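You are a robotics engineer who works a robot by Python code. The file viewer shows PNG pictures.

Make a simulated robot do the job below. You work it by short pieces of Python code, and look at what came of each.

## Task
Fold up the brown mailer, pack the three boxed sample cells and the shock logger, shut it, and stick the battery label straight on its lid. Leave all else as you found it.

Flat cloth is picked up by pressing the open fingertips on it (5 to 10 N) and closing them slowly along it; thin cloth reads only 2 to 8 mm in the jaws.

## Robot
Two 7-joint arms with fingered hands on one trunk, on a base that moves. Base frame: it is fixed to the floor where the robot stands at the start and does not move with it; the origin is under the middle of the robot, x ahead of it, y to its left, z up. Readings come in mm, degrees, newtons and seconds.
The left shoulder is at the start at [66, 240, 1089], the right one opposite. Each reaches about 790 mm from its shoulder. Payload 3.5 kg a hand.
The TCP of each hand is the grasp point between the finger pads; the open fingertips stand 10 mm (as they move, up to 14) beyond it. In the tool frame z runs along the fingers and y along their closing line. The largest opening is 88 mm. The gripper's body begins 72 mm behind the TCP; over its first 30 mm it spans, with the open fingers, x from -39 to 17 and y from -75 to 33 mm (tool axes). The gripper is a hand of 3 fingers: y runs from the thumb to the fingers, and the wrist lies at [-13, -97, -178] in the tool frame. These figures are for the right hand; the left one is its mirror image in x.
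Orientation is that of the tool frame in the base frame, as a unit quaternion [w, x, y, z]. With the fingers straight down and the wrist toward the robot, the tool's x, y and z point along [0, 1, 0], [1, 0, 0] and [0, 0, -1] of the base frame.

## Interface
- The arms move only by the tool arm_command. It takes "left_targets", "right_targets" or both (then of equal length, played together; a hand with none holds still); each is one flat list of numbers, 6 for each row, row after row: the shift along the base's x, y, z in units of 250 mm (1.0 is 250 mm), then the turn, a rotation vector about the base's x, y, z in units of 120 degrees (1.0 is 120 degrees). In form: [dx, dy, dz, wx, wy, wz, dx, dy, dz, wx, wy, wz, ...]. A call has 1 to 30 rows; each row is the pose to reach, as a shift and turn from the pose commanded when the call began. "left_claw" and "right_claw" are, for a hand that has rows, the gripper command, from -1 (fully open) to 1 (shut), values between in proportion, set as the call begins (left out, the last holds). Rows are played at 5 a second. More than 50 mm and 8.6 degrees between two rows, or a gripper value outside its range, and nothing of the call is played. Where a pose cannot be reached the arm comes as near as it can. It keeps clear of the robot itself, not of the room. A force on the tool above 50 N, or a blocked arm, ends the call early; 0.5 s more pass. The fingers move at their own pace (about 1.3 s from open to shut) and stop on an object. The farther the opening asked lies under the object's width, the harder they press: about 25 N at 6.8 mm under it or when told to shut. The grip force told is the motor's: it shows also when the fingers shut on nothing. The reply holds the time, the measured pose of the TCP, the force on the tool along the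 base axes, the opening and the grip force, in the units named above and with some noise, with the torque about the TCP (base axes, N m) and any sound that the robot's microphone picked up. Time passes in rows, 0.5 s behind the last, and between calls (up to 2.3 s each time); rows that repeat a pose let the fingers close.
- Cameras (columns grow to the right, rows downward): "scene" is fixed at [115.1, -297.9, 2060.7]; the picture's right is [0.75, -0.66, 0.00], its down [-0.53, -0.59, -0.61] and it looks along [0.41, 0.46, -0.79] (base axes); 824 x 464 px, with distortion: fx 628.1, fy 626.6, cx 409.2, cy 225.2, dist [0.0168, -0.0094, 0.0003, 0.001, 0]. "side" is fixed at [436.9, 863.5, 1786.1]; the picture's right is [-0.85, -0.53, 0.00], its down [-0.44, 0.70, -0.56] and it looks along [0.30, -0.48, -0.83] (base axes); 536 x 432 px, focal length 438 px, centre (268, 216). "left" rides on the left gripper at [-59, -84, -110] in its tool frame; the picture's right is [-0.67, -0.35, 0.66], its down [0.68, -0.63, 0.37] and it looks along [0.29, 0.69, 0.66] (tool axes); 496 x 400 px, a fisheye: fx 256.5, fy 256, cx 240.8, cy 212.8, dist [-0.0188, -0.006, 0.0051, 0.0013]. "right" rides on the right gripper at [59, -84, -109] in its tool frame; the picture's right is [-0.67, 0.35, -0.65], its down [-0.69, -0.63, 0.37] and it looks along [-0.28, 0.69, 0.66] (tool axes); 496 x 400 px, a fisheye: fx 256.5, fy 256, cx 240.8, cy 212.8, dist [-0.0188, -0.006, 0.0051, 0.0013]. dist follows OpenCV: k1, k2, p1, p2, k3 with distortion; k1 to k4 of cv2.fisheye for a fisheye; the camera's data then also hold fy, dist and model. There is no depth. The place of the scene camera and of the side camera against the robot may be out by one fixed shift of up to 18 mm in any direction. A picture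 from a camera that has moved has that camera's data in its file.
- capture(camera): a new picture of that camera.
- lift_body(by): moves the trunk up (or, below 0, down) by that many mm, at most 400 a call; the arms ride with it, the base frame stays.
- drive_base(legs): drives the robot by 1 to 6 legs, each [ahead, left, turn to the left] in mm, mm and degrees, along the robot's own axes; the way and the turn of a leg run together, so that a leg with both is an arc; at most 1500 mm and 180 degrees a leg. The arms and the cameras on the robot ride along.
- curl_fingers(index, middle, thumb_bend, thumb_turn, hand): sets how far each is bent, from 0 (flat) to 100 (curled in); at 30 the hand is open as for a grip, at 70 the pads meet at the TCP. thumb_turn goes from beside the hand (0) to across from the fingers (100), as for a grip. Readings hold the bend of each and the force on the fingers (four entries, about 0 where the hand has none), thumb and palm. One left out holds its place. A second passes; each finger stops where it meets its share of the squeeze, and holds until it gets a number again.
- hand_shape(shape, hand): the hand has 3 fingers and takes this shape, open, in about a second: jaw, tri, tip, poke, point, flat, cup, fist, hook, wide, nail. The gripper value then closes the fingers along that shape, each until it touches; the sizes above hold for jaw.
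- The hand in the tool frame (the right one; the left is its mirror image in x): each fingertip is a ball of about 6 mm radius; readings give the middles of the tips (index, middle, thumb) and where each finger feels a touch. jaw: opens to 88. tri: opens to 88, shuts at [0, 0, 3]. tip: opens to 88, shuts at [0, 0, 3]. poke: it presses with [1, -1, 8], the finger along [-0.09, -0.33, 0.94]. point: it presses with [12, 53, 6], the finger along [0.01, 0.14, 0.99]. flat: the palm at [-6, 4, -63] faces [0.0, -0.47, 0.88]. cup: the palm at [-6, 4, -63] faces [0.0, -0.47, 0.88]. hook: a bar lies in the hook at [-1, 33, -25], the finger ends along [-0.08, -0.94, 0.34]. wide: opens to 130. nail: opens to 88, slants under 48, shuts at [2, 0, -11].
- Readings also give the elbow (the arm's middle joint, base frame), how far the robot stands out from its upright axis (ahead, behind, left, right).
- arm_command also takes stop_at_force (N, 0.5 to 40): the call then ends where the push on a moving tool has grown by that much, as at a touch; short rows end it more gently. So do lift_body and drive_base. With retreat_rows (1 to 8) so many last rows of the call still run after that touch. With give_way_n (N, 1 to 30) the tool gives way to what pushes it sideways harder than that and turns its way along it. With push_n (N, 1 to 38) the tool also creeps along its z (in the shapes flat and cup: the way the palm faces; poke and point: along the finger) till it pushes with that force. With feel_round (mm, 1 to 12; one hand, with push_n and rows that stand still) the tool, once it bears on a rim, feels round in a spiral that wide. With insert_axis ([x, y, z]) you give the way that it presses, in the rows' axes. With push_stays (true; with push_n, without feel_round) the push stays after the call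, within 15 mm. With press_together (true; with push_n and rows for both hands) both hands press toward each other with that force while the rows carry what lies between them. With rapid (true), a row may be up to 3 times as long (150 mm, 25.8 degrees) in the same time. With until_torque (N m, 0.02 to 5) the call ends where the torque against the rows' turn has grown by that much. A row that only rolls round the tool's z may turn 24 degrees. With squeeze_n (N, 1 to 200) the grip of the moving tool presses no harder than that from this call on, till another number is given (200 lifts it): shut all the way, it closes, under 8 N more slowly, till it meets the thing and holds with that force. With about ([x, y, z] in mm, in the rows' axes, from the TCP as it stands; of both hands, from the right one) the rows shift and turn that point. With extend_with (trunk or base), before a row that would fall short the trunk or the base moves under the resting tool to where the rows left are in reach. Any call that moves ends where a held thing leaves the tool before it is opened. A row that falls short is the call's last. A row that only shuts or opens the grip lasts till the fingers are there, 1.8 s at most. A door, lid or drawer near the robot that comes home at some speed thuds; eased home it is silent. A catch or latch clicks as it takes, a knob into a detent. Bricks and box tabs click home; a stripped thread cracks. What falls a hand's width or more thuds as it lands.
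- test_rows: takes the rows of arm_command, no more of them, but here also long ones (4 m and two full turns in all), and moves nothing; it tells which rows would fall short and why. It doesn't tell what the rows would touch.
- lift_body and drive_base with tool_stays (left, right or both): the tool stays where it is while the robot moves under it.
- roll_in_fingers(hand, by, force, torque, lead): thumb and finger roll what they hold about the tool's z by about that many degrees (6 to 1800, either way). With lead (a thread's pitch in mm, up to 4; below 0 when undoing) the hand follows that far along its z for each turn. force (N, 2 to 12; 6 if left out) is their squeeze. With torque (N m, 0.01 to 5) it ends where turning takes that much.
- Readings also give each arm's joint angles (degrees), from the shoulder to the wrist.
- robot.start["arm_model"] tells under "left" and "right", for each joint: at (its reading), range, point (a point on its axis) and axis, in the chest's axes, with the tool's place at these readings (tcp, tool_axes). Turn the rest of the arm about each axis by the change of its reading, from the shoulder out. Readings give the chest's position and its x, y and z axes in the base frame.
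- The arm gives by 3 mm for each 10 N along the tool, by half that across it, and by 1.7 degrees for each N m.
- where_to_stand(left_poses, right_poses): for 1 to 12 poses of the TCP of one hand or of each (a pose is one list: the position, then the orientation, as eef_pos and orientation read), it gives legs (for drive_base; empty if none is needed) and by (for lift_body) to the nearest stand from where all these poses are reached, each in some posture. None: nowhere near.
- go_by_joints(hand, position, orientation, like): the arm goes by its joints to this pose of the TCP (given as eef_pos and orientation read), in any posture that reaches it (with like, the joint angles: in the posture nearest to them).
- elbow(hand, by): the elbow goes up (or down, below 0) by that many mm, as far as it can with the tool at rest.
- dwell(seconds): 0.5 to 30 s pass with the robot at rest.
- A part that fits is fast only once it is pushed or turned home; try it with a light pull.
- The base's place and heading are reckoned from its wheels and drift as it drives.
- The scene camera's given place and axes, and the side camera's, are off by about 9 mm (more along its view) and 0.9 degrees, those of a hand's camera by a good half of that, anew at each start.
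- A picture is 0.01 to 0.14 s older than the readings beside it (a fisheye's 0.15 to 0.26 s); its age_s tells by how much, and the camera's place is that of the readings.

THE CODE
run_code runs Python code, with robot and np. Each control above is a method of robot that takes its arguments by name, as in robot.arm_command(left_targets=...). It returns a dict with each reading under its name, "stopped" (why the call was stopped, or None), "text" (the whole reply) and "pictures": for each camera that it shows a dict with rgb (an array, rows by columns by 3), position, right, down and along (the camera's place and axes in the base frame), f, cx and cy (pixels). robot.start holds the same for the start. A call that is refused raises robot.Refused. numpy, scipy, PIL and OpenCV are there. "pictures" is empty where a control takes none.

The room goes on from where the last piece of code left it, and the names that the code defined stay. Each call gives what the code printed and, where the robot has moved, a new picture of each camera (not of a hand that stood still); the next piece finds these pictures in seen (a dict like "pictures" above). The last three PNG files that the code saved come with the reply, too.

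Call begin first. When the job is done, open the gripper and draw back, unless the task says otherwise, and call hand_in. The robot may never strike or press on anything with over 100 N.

Request:
begin()

```text
The code runs in /workdir/runs/start0.
time: 0.0
left_eef_pos: [370.5, 421.2, 1128.5]
left_orientation: [0.0, 0.708, 0.706, 0.0]
left_contact_force: [-0.3, 0.8, -0.2]
left_torque: [-0.07, 0.0, 0.0]
left_opening: 87.6
left_gripper_force: 0.1
left_shape: jaw
left_bend: [30.0, 30.0, 30.0, 97.0]
left_finger forces: [0.1, 0.0, 0.1, 0.0, 0.1, 0.0]
left_fingertips: [[-4.7, 48.6, 1.7], [8.8, 49.7, 2.7], [0.2, -50.3, 0.7]]
left_joint angles: [-14.6, 93.0, 70.0, 116.9, 135.8, -115.2, 65.9]
left_elbow: [73.1, 541.0, 1126.8]
right_eef_pos: [406.0, -11.5, 1083.7]
right_orientation: [0.0, 0.707, 0.707, -0.001]
right_contact_force: [0.0, 0.1, 0.2]
right_torque: [-0.01, -0.01, -0.02]
right_opening: 87.5
right_gripper_force: 0.1
right_shape: jaw
right_bend: [30.0, 30.0, 30.0, 97.0]
right_finger forces: [0.1, 0.0, 0.0, 0.1, 0.0, 0.0]
right_fingertips: [[4.8, 48.9, 1.9], [-9.6, 49.6, 2.8], [0.0, -50.0, 1.0]]
right_joint angles: [129.6, 49.8, -75.2, 123.1, -128.6, 111.2, -113.9]
right_elbow: [336.3, -311.2, 1277.7]
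trunk travel left (down, up): [-175.0, 280.0]
robot x, y, heading: [-3.2, 0.3, 0.1]
stands out: [469.0, 230.0, 607.0, 365.0]
chest position: [35.3, 1.4, 1094.2]
chest axes: [[0.9782, -0.0003, -0.2075], [0.0, 1.0, -0.0014], [0.2075, 0.0014, 0.9782]]
at 0 s; pictures: scene, right, left, side
```

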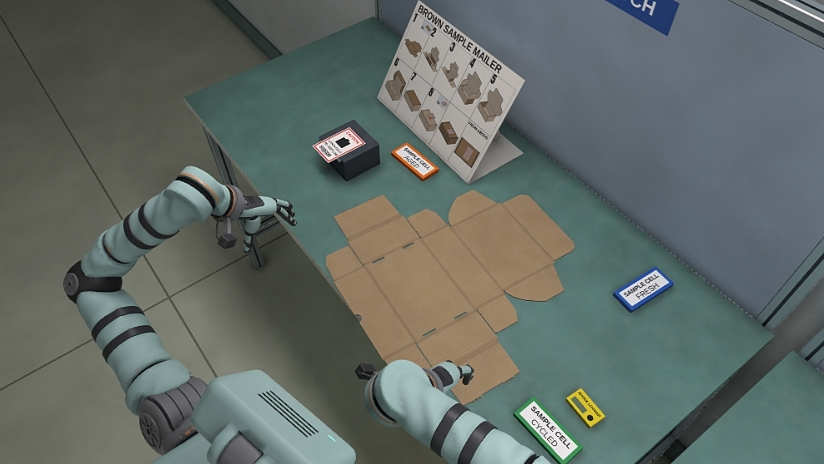

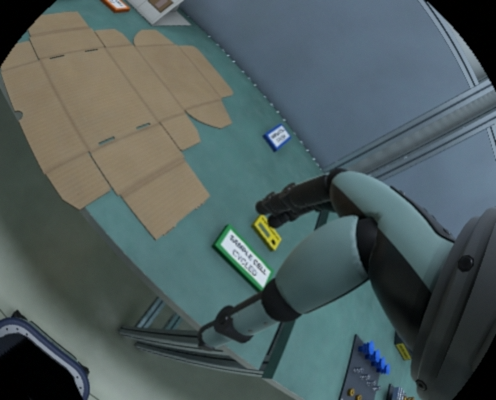

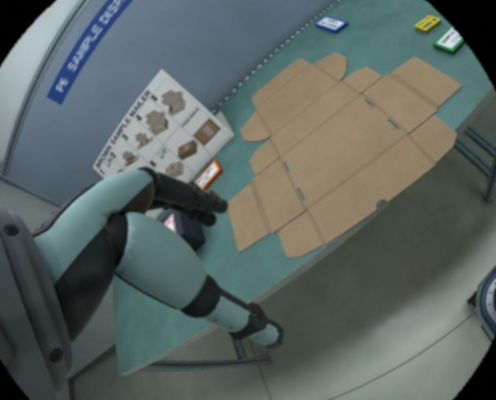

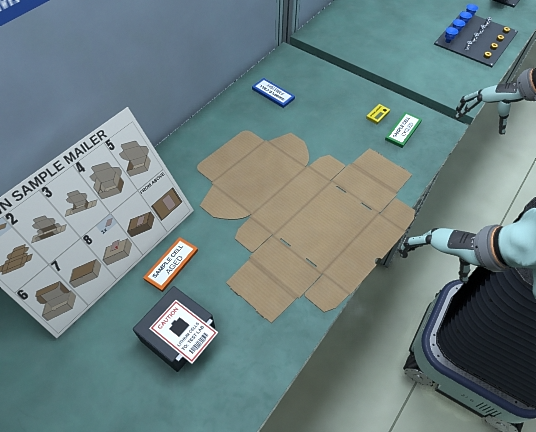

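```python
import cv2, os, json
from PIL import Image
print(os.getcwd())
S=robot.start
print(S.keys())
for k,v in S['pictures'].items():
    print(k,{a:(b if a!='rgb' else b.shape) for a,b in v.items()})
print(S['arm_model'])
def save(img,name,crop=None,s=1):
    if crop is not None:
        x0,y0,x1,y1=crop; img=img[y0:y1,x0:x1]
    if s!=1: img=cv2.resize(img,None,fx=s,fy=s,interpolation=cv2.INTER_CUBIC)
    Image.fromarray(img).save(name)
save(S['pictures']['scene']['rgb'],'a.png',(370,0,540,190),6)
save(S['pictures']['side']['rgb'],'b.png',(0,100,200,345),5)
save(S['pictures']['scene']['rgb'],'c.png',(310,170,600,420),4)
```

```text
/workdir/runs/start0
dict_keys(['stopped', 'text', 'time', 'left_eef_pos', 'left_orientation', 'left_contact_force', 'left_torque', 'left_opening', 'left_gripper_force', 'left_shape', 'left_bend', 'left_finger forces', 'left_fingertips', 'left_joint angles', 'left_elbow', 'right_eef_pos', 'right_orientation', 'right_contact_force', 'right_torque', 'right_opening', 'right_gripper_force', 'right_shape', 'right_bend', 'right_finger forces', 'right_fingertips', 'right_joint angles', 'right_elbow', 'trunk travel left (down, up)', 'robot x, y, heading', 'stands out', 'chest position', 'chest axes', 'pictures', 'arm_model'])
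scene {'position': array([ 115.1, -297.9, 2060.7]), 'right': array([ 0.7475, -0.6642,  0.    ]), 'down': array([-0.5254, -0.5914, -0.6117]), 'along': array([ 0.4063,  0.4573, -0.7911]), 'f': 628.1, 'cx': 409.2, 'cy': 225.2, 'fy': 626.6, 'dist': array([ 0.0168, -0.0094,  0.0003,  0.001 ,  0.    ]), 'model': 'radial', 'age_s': 0.08, 'rgb': (464, 824, 3)}
right {'position': array([ 320.8,   49.5, 1193.3]), 'right': array([ 0.3504, -0.6692,  0.6553]), 'down': array([-0.629 , -0.6865, -0.3647]), 'along': array([ 0.694 , -0.2844, -0.6614]), 'f': 256.5, 'cx': 240.8, 'cy': 212.8, 'fy': 256.0, 'dist': array([-0.0188, -0.006 ,  0.0051,  0.0013]), 'model': 'fisheye', 'age_s': 0.176, 'rgb': (400, 496, 3)}
left {'position': array([ 287.4,  363.8, 1239.2]), 'right': array([-0.3495, -0.671 , -0.654 ]), 'down': array([-0.63  ,  0.6849, -0.366 ]), 'along': array([ 0.6935,  0.2841, -0.6621]), 'f': 256.5, 'cx': 240.8, 'cy': 212.8, 'fy': 256.0, 'dist': array([-0.0188, -0.006 ,  0.0051,  0.0013]), 'model': 'fisheye', 'age_s': 0.21, 'rgb': (400, 496, 3)}
side {'position': array([ 436.9,  863.5, 1786.1]), 'right': array([-0.8468, -0.5319,  0.    ]), 'down': array([-0.4394,  0.6995, -0.5636]), 'along': array([ 0.2998, -0.4772, -0.8261]), 'f': 437.9, 'cx': 268.0, 'cy': 216.0, 'age_s': 0.06, 'rgb': (432, 536, 3)}
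{'left': {'at': [-14.65, 92.98, 70.0, 116.91, 135.77, -115.16, 65.85], 'range': [[-66.0, 170.0], [-23.0, 147.0], [-147.0, 147.0], [2.0, 144.0], [-164.0, 164.0], [-164.0, 164.0], [-172.0, 172.0]], 'point': [[36.8, 171.4, 1.0], [31.7, 238.6, 1.7], [26.1, 328.6, 7.2], [29.1, 538.2, 43.9], [82.9, 521.1, 121.4], [185.3, 430.8, 259.8], [226.9, 430.9, 223.8]], 'axis': [[0.0011, -0.9549, -0.2969], [0.9681, 0.0753, -0.2388], [0.0625, -0.9962, -0.0608], [0.8268, 0.0858, -0.5559], [-0.5268, 0.4647, -0.7117], [-0.8956, -0.3532, -0.2705], [-0.7557, -0.0013, 0.6549]], 'slides': [False, False, False, False, False, False, False], 'tcp': [317.3, 418.4, 106.2], 'tool_axes': [[0.0005, 1.0, 0.0025], [0.9778, -0.001, 0.2094], [0.2094, 0.0023, -0.9778]]}, 'right': {'at': [129.57, 49.76, -75.15, 123.12, -128.58, 111.18, -113.91], 'range': [[-66.0, 170.0], [-23.0, 147.0], [-147.0, 147.0], [2.0, 144.0], [-164.0, 164.0], [-164.0, 164.0], [-172.0, 172.0]], 'point': [[36.9, -174.6, 0.5], [52.2, -232.4, 31.6], [110.7, -264.6, 92.4], [254.1, -312.7, 242.0], [259.3, -217.2, 249.3], [229.1, -27.3, 221.2], [270.6, -27.2, 185.1]], 'axis': [[-0.0005, -0.9558, 0.2942], [0.639, -0.2266, -0.735], [0.6479, -0.3565, 0.6732], [-0.7239, -0.0132, 0.6898], [-0.1555, 0.9772, -0.1445], [-0.1418, 0.3525, -0.925], [0.755, 0.0019, -0.6557]], 'slides': [False, False, False, False, False, False, False], 'tcp': [360.9, -14.2, 67.5], 'tool_axes': [[-0.001, 1.0, 0.0018], [0.9781, 0.0006, 0.2084], [0.2084, 0.002, -0.9781]]}}
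at 0 s; pictures: a.png, b.png, c.png
```

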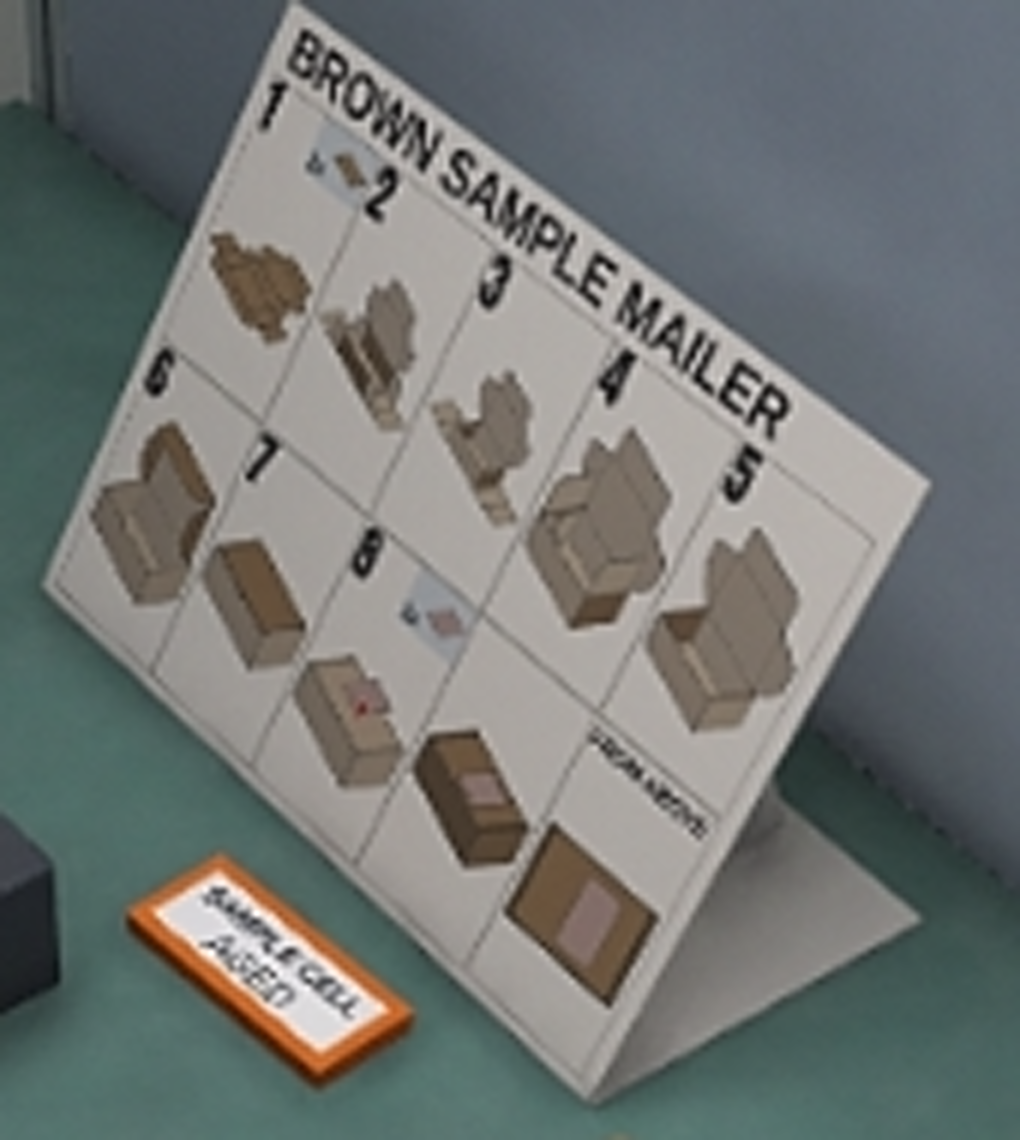

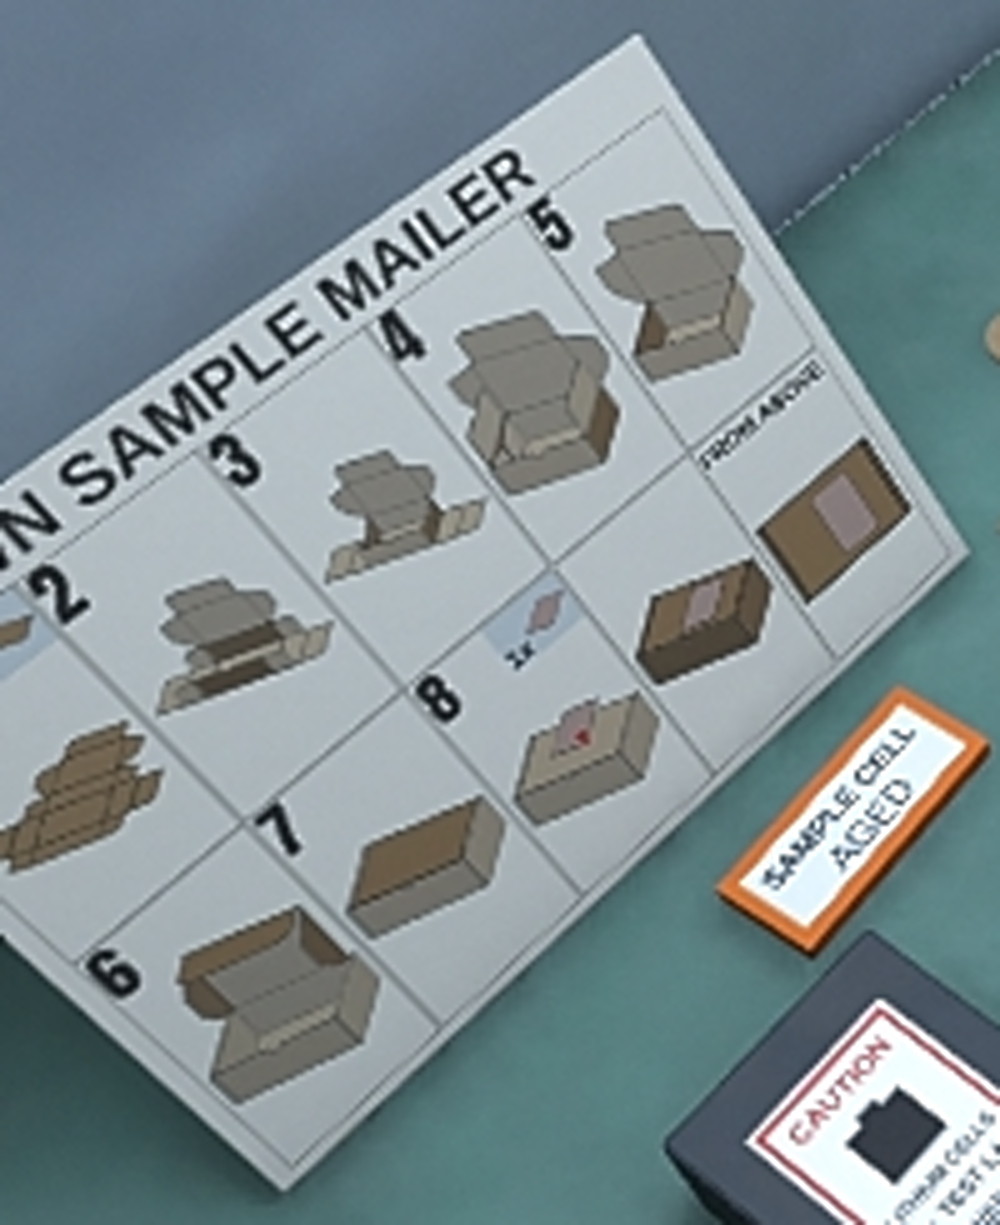

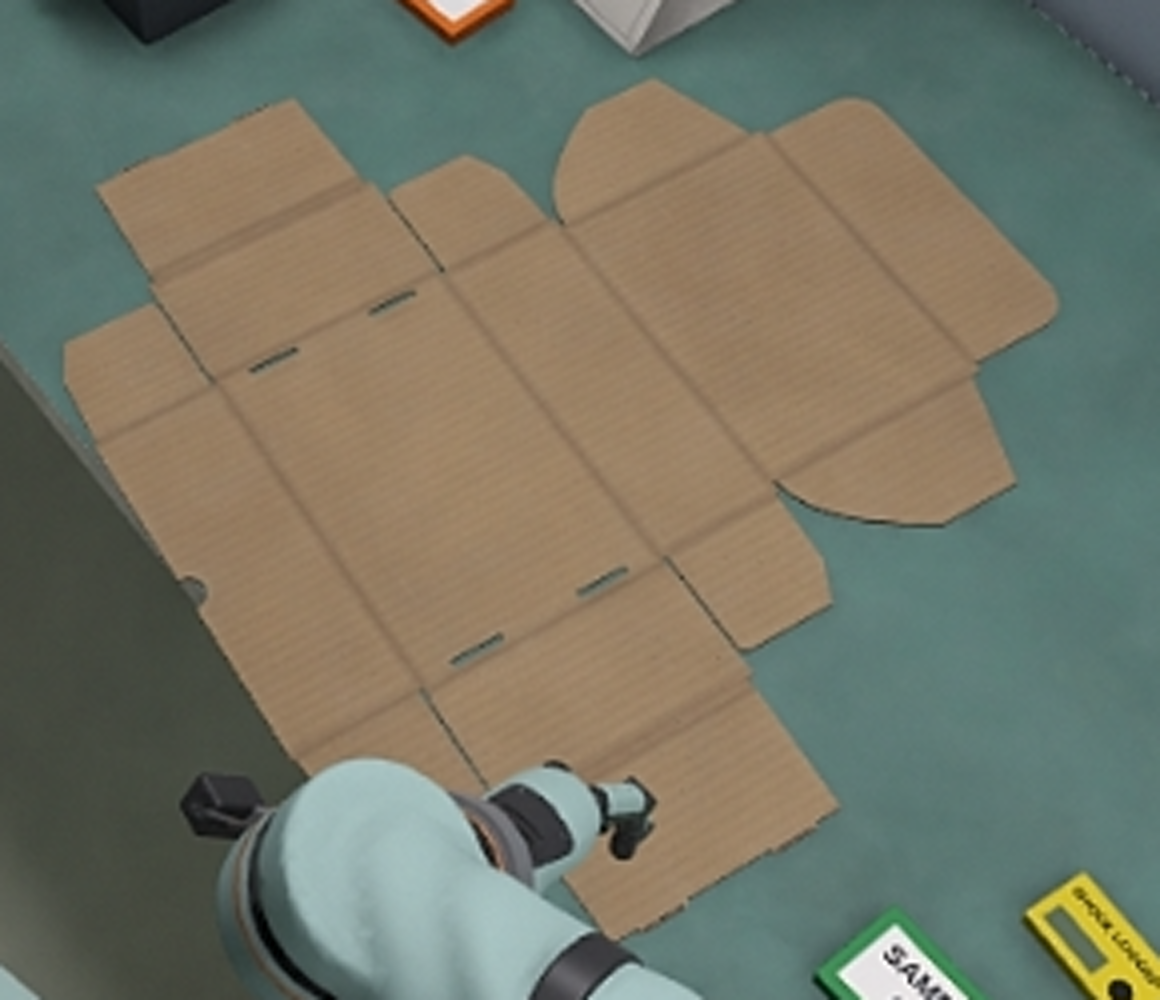

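```python
lib = r'''
import numpy as np, cv2
from PIL import Image, ImageDraw
from scipy.spatial.transform import Rotation as Rot
def save(img,name,crop=None,s=1):
    if crop is not None:
        x0,y0,x1,y1=crop; img=img[y0:y1,x0:x1]
    if s!=1: img=cv2.resize(img,None,fx=s,fy=s,interpolation=cv2.INTER_CUBIC)
    Image.fromarray(img).save(name)
def Kmat(c): return np.array([[c['f'],0,c['cx']],[0,c.get('fy',c['f']),c['cy']],[0,0,1.]])
def camR(c): return np.array([c['right'],c['down'],c['along']],float)
def proj(c,P):
    P=np.atleast_2d(np.array(P,float)); Q=(P-np.array(c['position']))@camR(c).T
    m=c.get('model',None); fy=c.get('fy',c['f'])
    if m=='fisheye':
        r=np.hypot(Q[:,0],Q[:,1]); th=np.arctan2(r,Q[:,2]); k=c['dist']
        td=th*(1+k[0]*th**2+k[1]*th**4+k[2]*th**6+k[3]*th**8)
        x=td*Q[:,0]/np.maximum(r,1e-9); y=td*Q[:,1]/np.maximum(r,1e-9)
    else:
        x=Q[:,0]/Q[:,2]; y=Q[:,1]/Q[:,2]
        if m=='radial':
            k1,k2,p1,p2,k3=c['dist']; r2=x*x+y*y; f=1+k1*r2+k2*r2*r2+k3*r2**3
            x,y=x*f+2*p1*x*y+p2*(r2+2*x*x), y*f+p1*(r2+2*y*y)+2*p2*x*y
    return np.stack([c['f']*x+c['cx'],fy*y+c['cy']],1)
def ray(c,uv):
    uv=np.atleast_2d(np.array(uv,float)); m=c.get('model',None); fy=c.get('fy',c['f'])
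    x=(uv[:,0]-c['cx'])/c['f']; y=(uv[:,1]-c['cy'])/fy
    if m=='fisheye':
        td=np.hypot(x,y); th=td.copy(); k=c['dist']
        for i in range(20): th=td/(1+k[0]*th**2+k[1]*th**4+k[2]*th**6+k[3]*th**8)
        s=np.sin(th)/np.maximum(td,1e-9); d=np.stack([x*s,y*s,np.cos(th)],1)
    else:
        if m=='radial':
            p=cv2.undistortPoints(uv.reshape(-1,1,2),Kmat(c),np.array(c['dist'],float)).reshape(-1,2); x,y=p[:,0],p[:,1]
        d=np.stack([x,y,np.ones_like(x)],1)
    d=d@camR(c); return d/np.linalg.norm(d,axis=1)[:,None]
def onz(c,uv,z):
    d=ray(c,uv); p=np.array(c['position'],float); t=(z-p[2])/d[:,2]; return p+d*t[:,None]
def onplane(c,uv,p0,n):
    d=ray(c,uv); p=np.array(c['position'],float); n=np.array(n,float); t=((np.array(p0)-p)@n)/(d@n); return p+d*t[:,None]
def tri(obs):
    A=np.zeros((3,3)); b=np.zeros(3); L=[]
    for c,uv in obs:
        d=ray(c,uv)[0]; p=np.array(c['position'],float); M=np.eye(3)-np.outer(d,d); A+=M; b+=M@p; L.append((M,p))
    X=np.linalg.solve(A,b); return X,[float(np.linalg.norm(M@(X-p))) for M,p in L]
def ortho(c,z,x0,x1,y0,y1,s=1.5,grid=50):
    # picture: up=+x, left=+y
    xs=np.arange(x1,x0,-1/s); ys=np.arange(y1,y0,-1/s)
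    X,Y=np.meshgrid(xs,ys,indexing='ij'); P=np.stack([X.ravel(),Y.ravel(),np.full(X.size,z)],1)
    uv=proj(c,P).reshape(X.shape+(2,)).astype(np.float32)
    im=cv2.remap(c['rgb'],uv[...,0],uv[...,1],cv2.INTER_CUBIC)
    if grid:
        im=im.copy()
        for x in np.arange(np.ceil(x0/grid)*grid,x1,grid):
            r=int(round((x1-x)*s)); cv2.line(im,(0,r),(12,r),(255,255,0),1); cv2.putText(im,str(int(x)),(14,r+4),0,0.4,(255,255,0),1)
            for y in np.arange(np.ceil(y0/grid)*grid,y1,grid):
                q=int(round((y1-y)*s)); cv2.drawMarker(im,(q,r),(255,255,0),cv2.MARKER_CROSS,5,1)
        for y in np.arange(np.ceil(y0/grid)*grid,y1,grid):
            q=int(round((y1-y)*s)); cv2.putText(im,str(int(y)),(q-12,12),0,0.4,(255,255,0),1)
    return im
'''
open('lib.py','w').write(lib); exec(lib)
P0=S['pictures']
# scene pts from crop c: (310+x/4,170+y/4)
def cs(x,y): return (310+(x+.5)/4-.5,170+(y+.5)/4-.5)
pairs=[(cs(97,187),(272,322)),(cs(295,99),(227,282)),(cs(838,806),(370,149)),(cs(1016,485),(291,133))]
for a,b in pairs: print(tri([(P0['scene'],a),(P0['side'],b)]))
save(P0['side']['rgb'],'a.png',(120,70,440,380),4)
save(P0['right']['rgb'],'b.png',(0,0,300,300),4)
save(P0['left']['rgb'],'c.png',(200,0,496,280),4)
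```

```text
(array([620.90481202, 554.87944632, 837.0302582 ]), [0.9043087709011209, 0.904308770901251])
(array([761.7968082 , 528.33456634, 836.8533055 ]), [1.0374052338923136, 1.037405233892523])
(array([652.52922111, -33.26496647, 849.51354119]), [0.7025811496362588, 0.7025811496363388])
(array([876.63593378,  32.0915402 , 847.00530233]), [2.153517914172828, 2.153517914172703])
at 0 s; pictures: a.png, b.png, c.png
```

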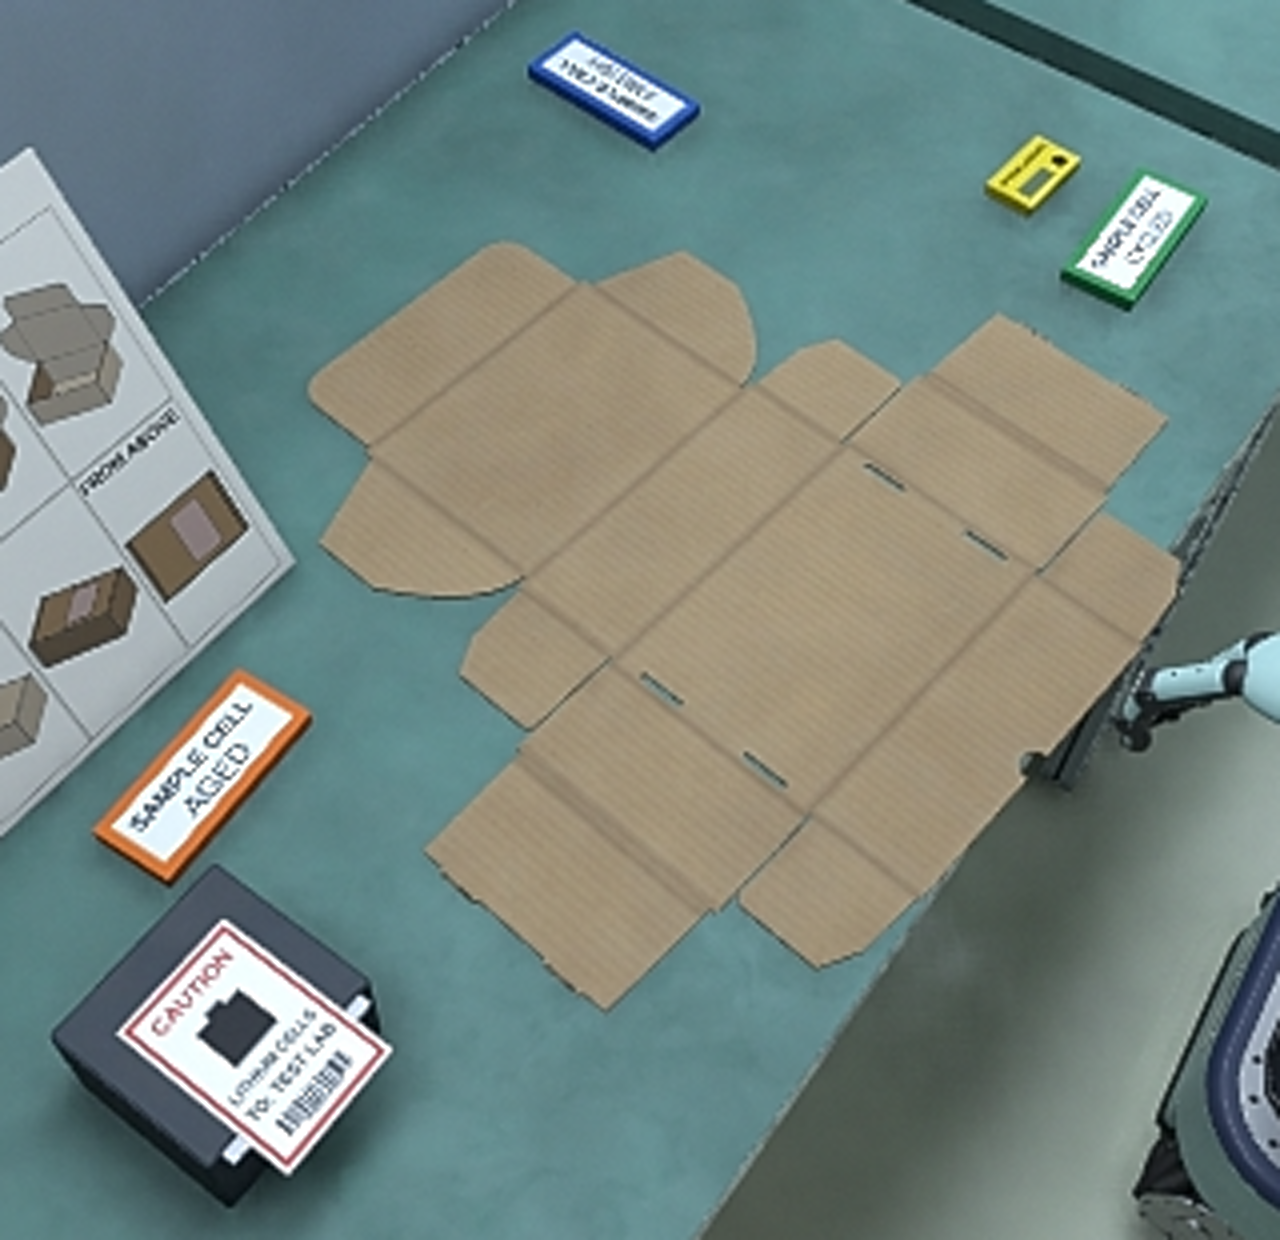

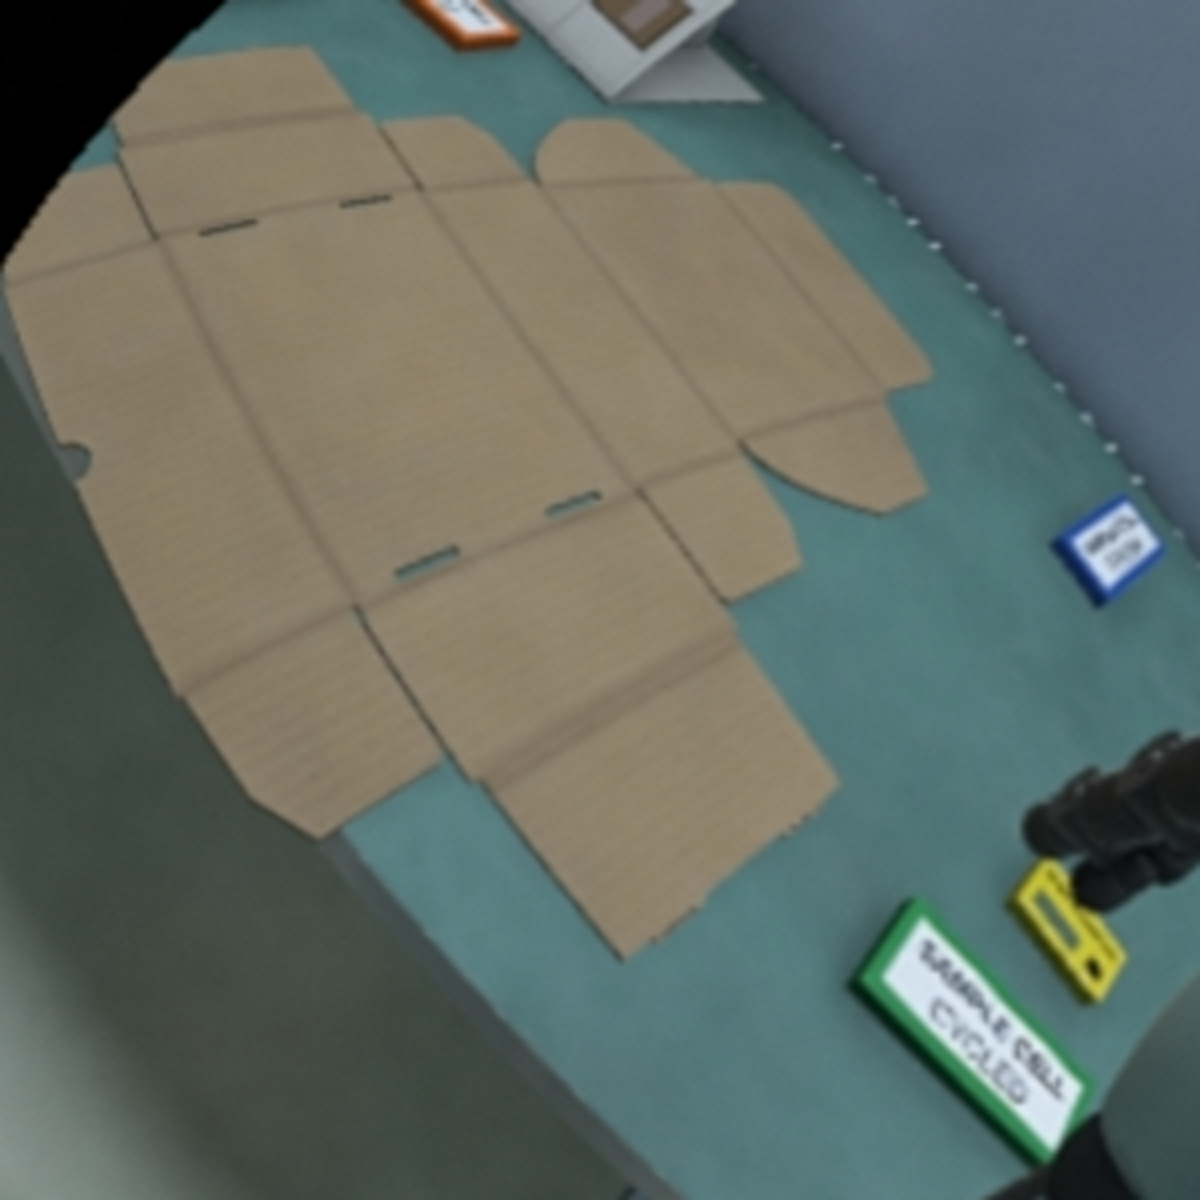

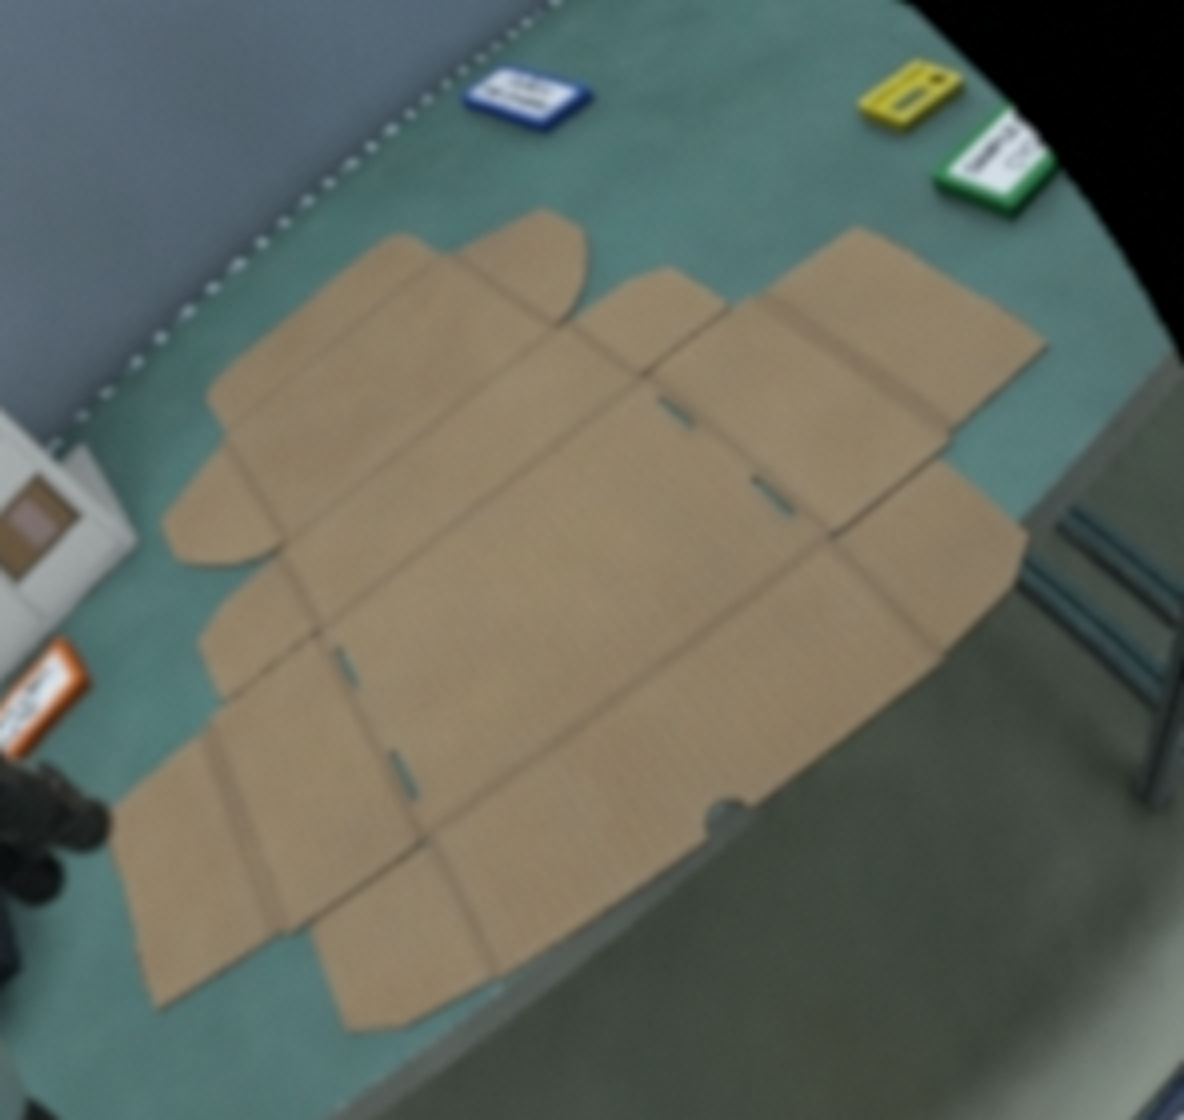

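```python
def cc(x,y,o,s=4): return (o[0]+(x+.5)/s-.5,o[1]+(y+.5)/s-.5)
feat={ # scene, side, right, left
'FL':((216,383),(808,815),(158,238),(427,840)),
'BL':((444,271),(612,657),(422,189),(319,631)),
'BR':((665,557),(843,441),(638,489),(646,373)),
'FR':((423,688),(1038,572),(356,604),(834,535)),
'iRb':((838,806),(1000,314),(840,782),(860,227)),
'iRf':((618,940),(1168,418),(624,961),(1048,345)),
'iLb':((295,99),(426,850),(308,47),(108,808)),
'lidR':((1016,485),(685,251),(928,490),(545,208)),
}
org={'scene':(310,170),'side':(120,70),'right':(0,0),'left':(200,0)}
for k,v in feat.items():
    obs=[(P0[n],cc(*p,org[n])) for n,p in zip(org,v)]
    print(k,np.round(tri(obs)[0],1),np.round(tri(obs)[1],1),'hands',np.round(tri(obs[2:])[0],1),np.round(tri(obs[2:])[1],1))
save(ortho(P0['scene'],845,400,1100,-300,800,1.4),'a.png')
save(ortho(P0['side'],845,400,1100,-300,800,1.4),'b.png')
save(ortho(P0['right'],845,400,1100,-300,800,1.4),'c.png')
```

```text
FL [576.9 400.6 852.6] [16.4  5.3 10.6 10.7] hands [572.6 410.1 855.8] [2.4 2.4]
BL [732.6 370.7 854. ] [14.9  5.9 10.   9.9] hands [729.7 379.8 856.4] [3. 3.]
BR [692.1 137.3 851.4] [8.  5.2 9.4 3.6] hands [682.  144.4 859.6] [2. 2.]
FR [534.5 166.9 851. ] [ 9.2  5.6 10.3  5.4] hands [526.2 174.2 858.7] [1.8 1.8]
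iRb [652.5 -30.5 850.1] [3.  3.3 6.  3.7] hands [642.7 -22.4 858.5] [2.1 2.1]
iRf [513.   -5.6 845.4] [6.7 4.9 7.7 5.4] hands [503.6   2.7 853.4] [1. 1.]
iLb [753.3 537.4 856.1] [18.5  4.3 10.7  9.2] hands [748.1 544.6 861.8] [1.6 1.6]
lidR [875.4  39.  853.8] [9.2 3.2 9.  3.1] hands [865.5  47.  861.6] [3.1 3.1]
at 0 s; pictures: a.png, b.png, c.png
```

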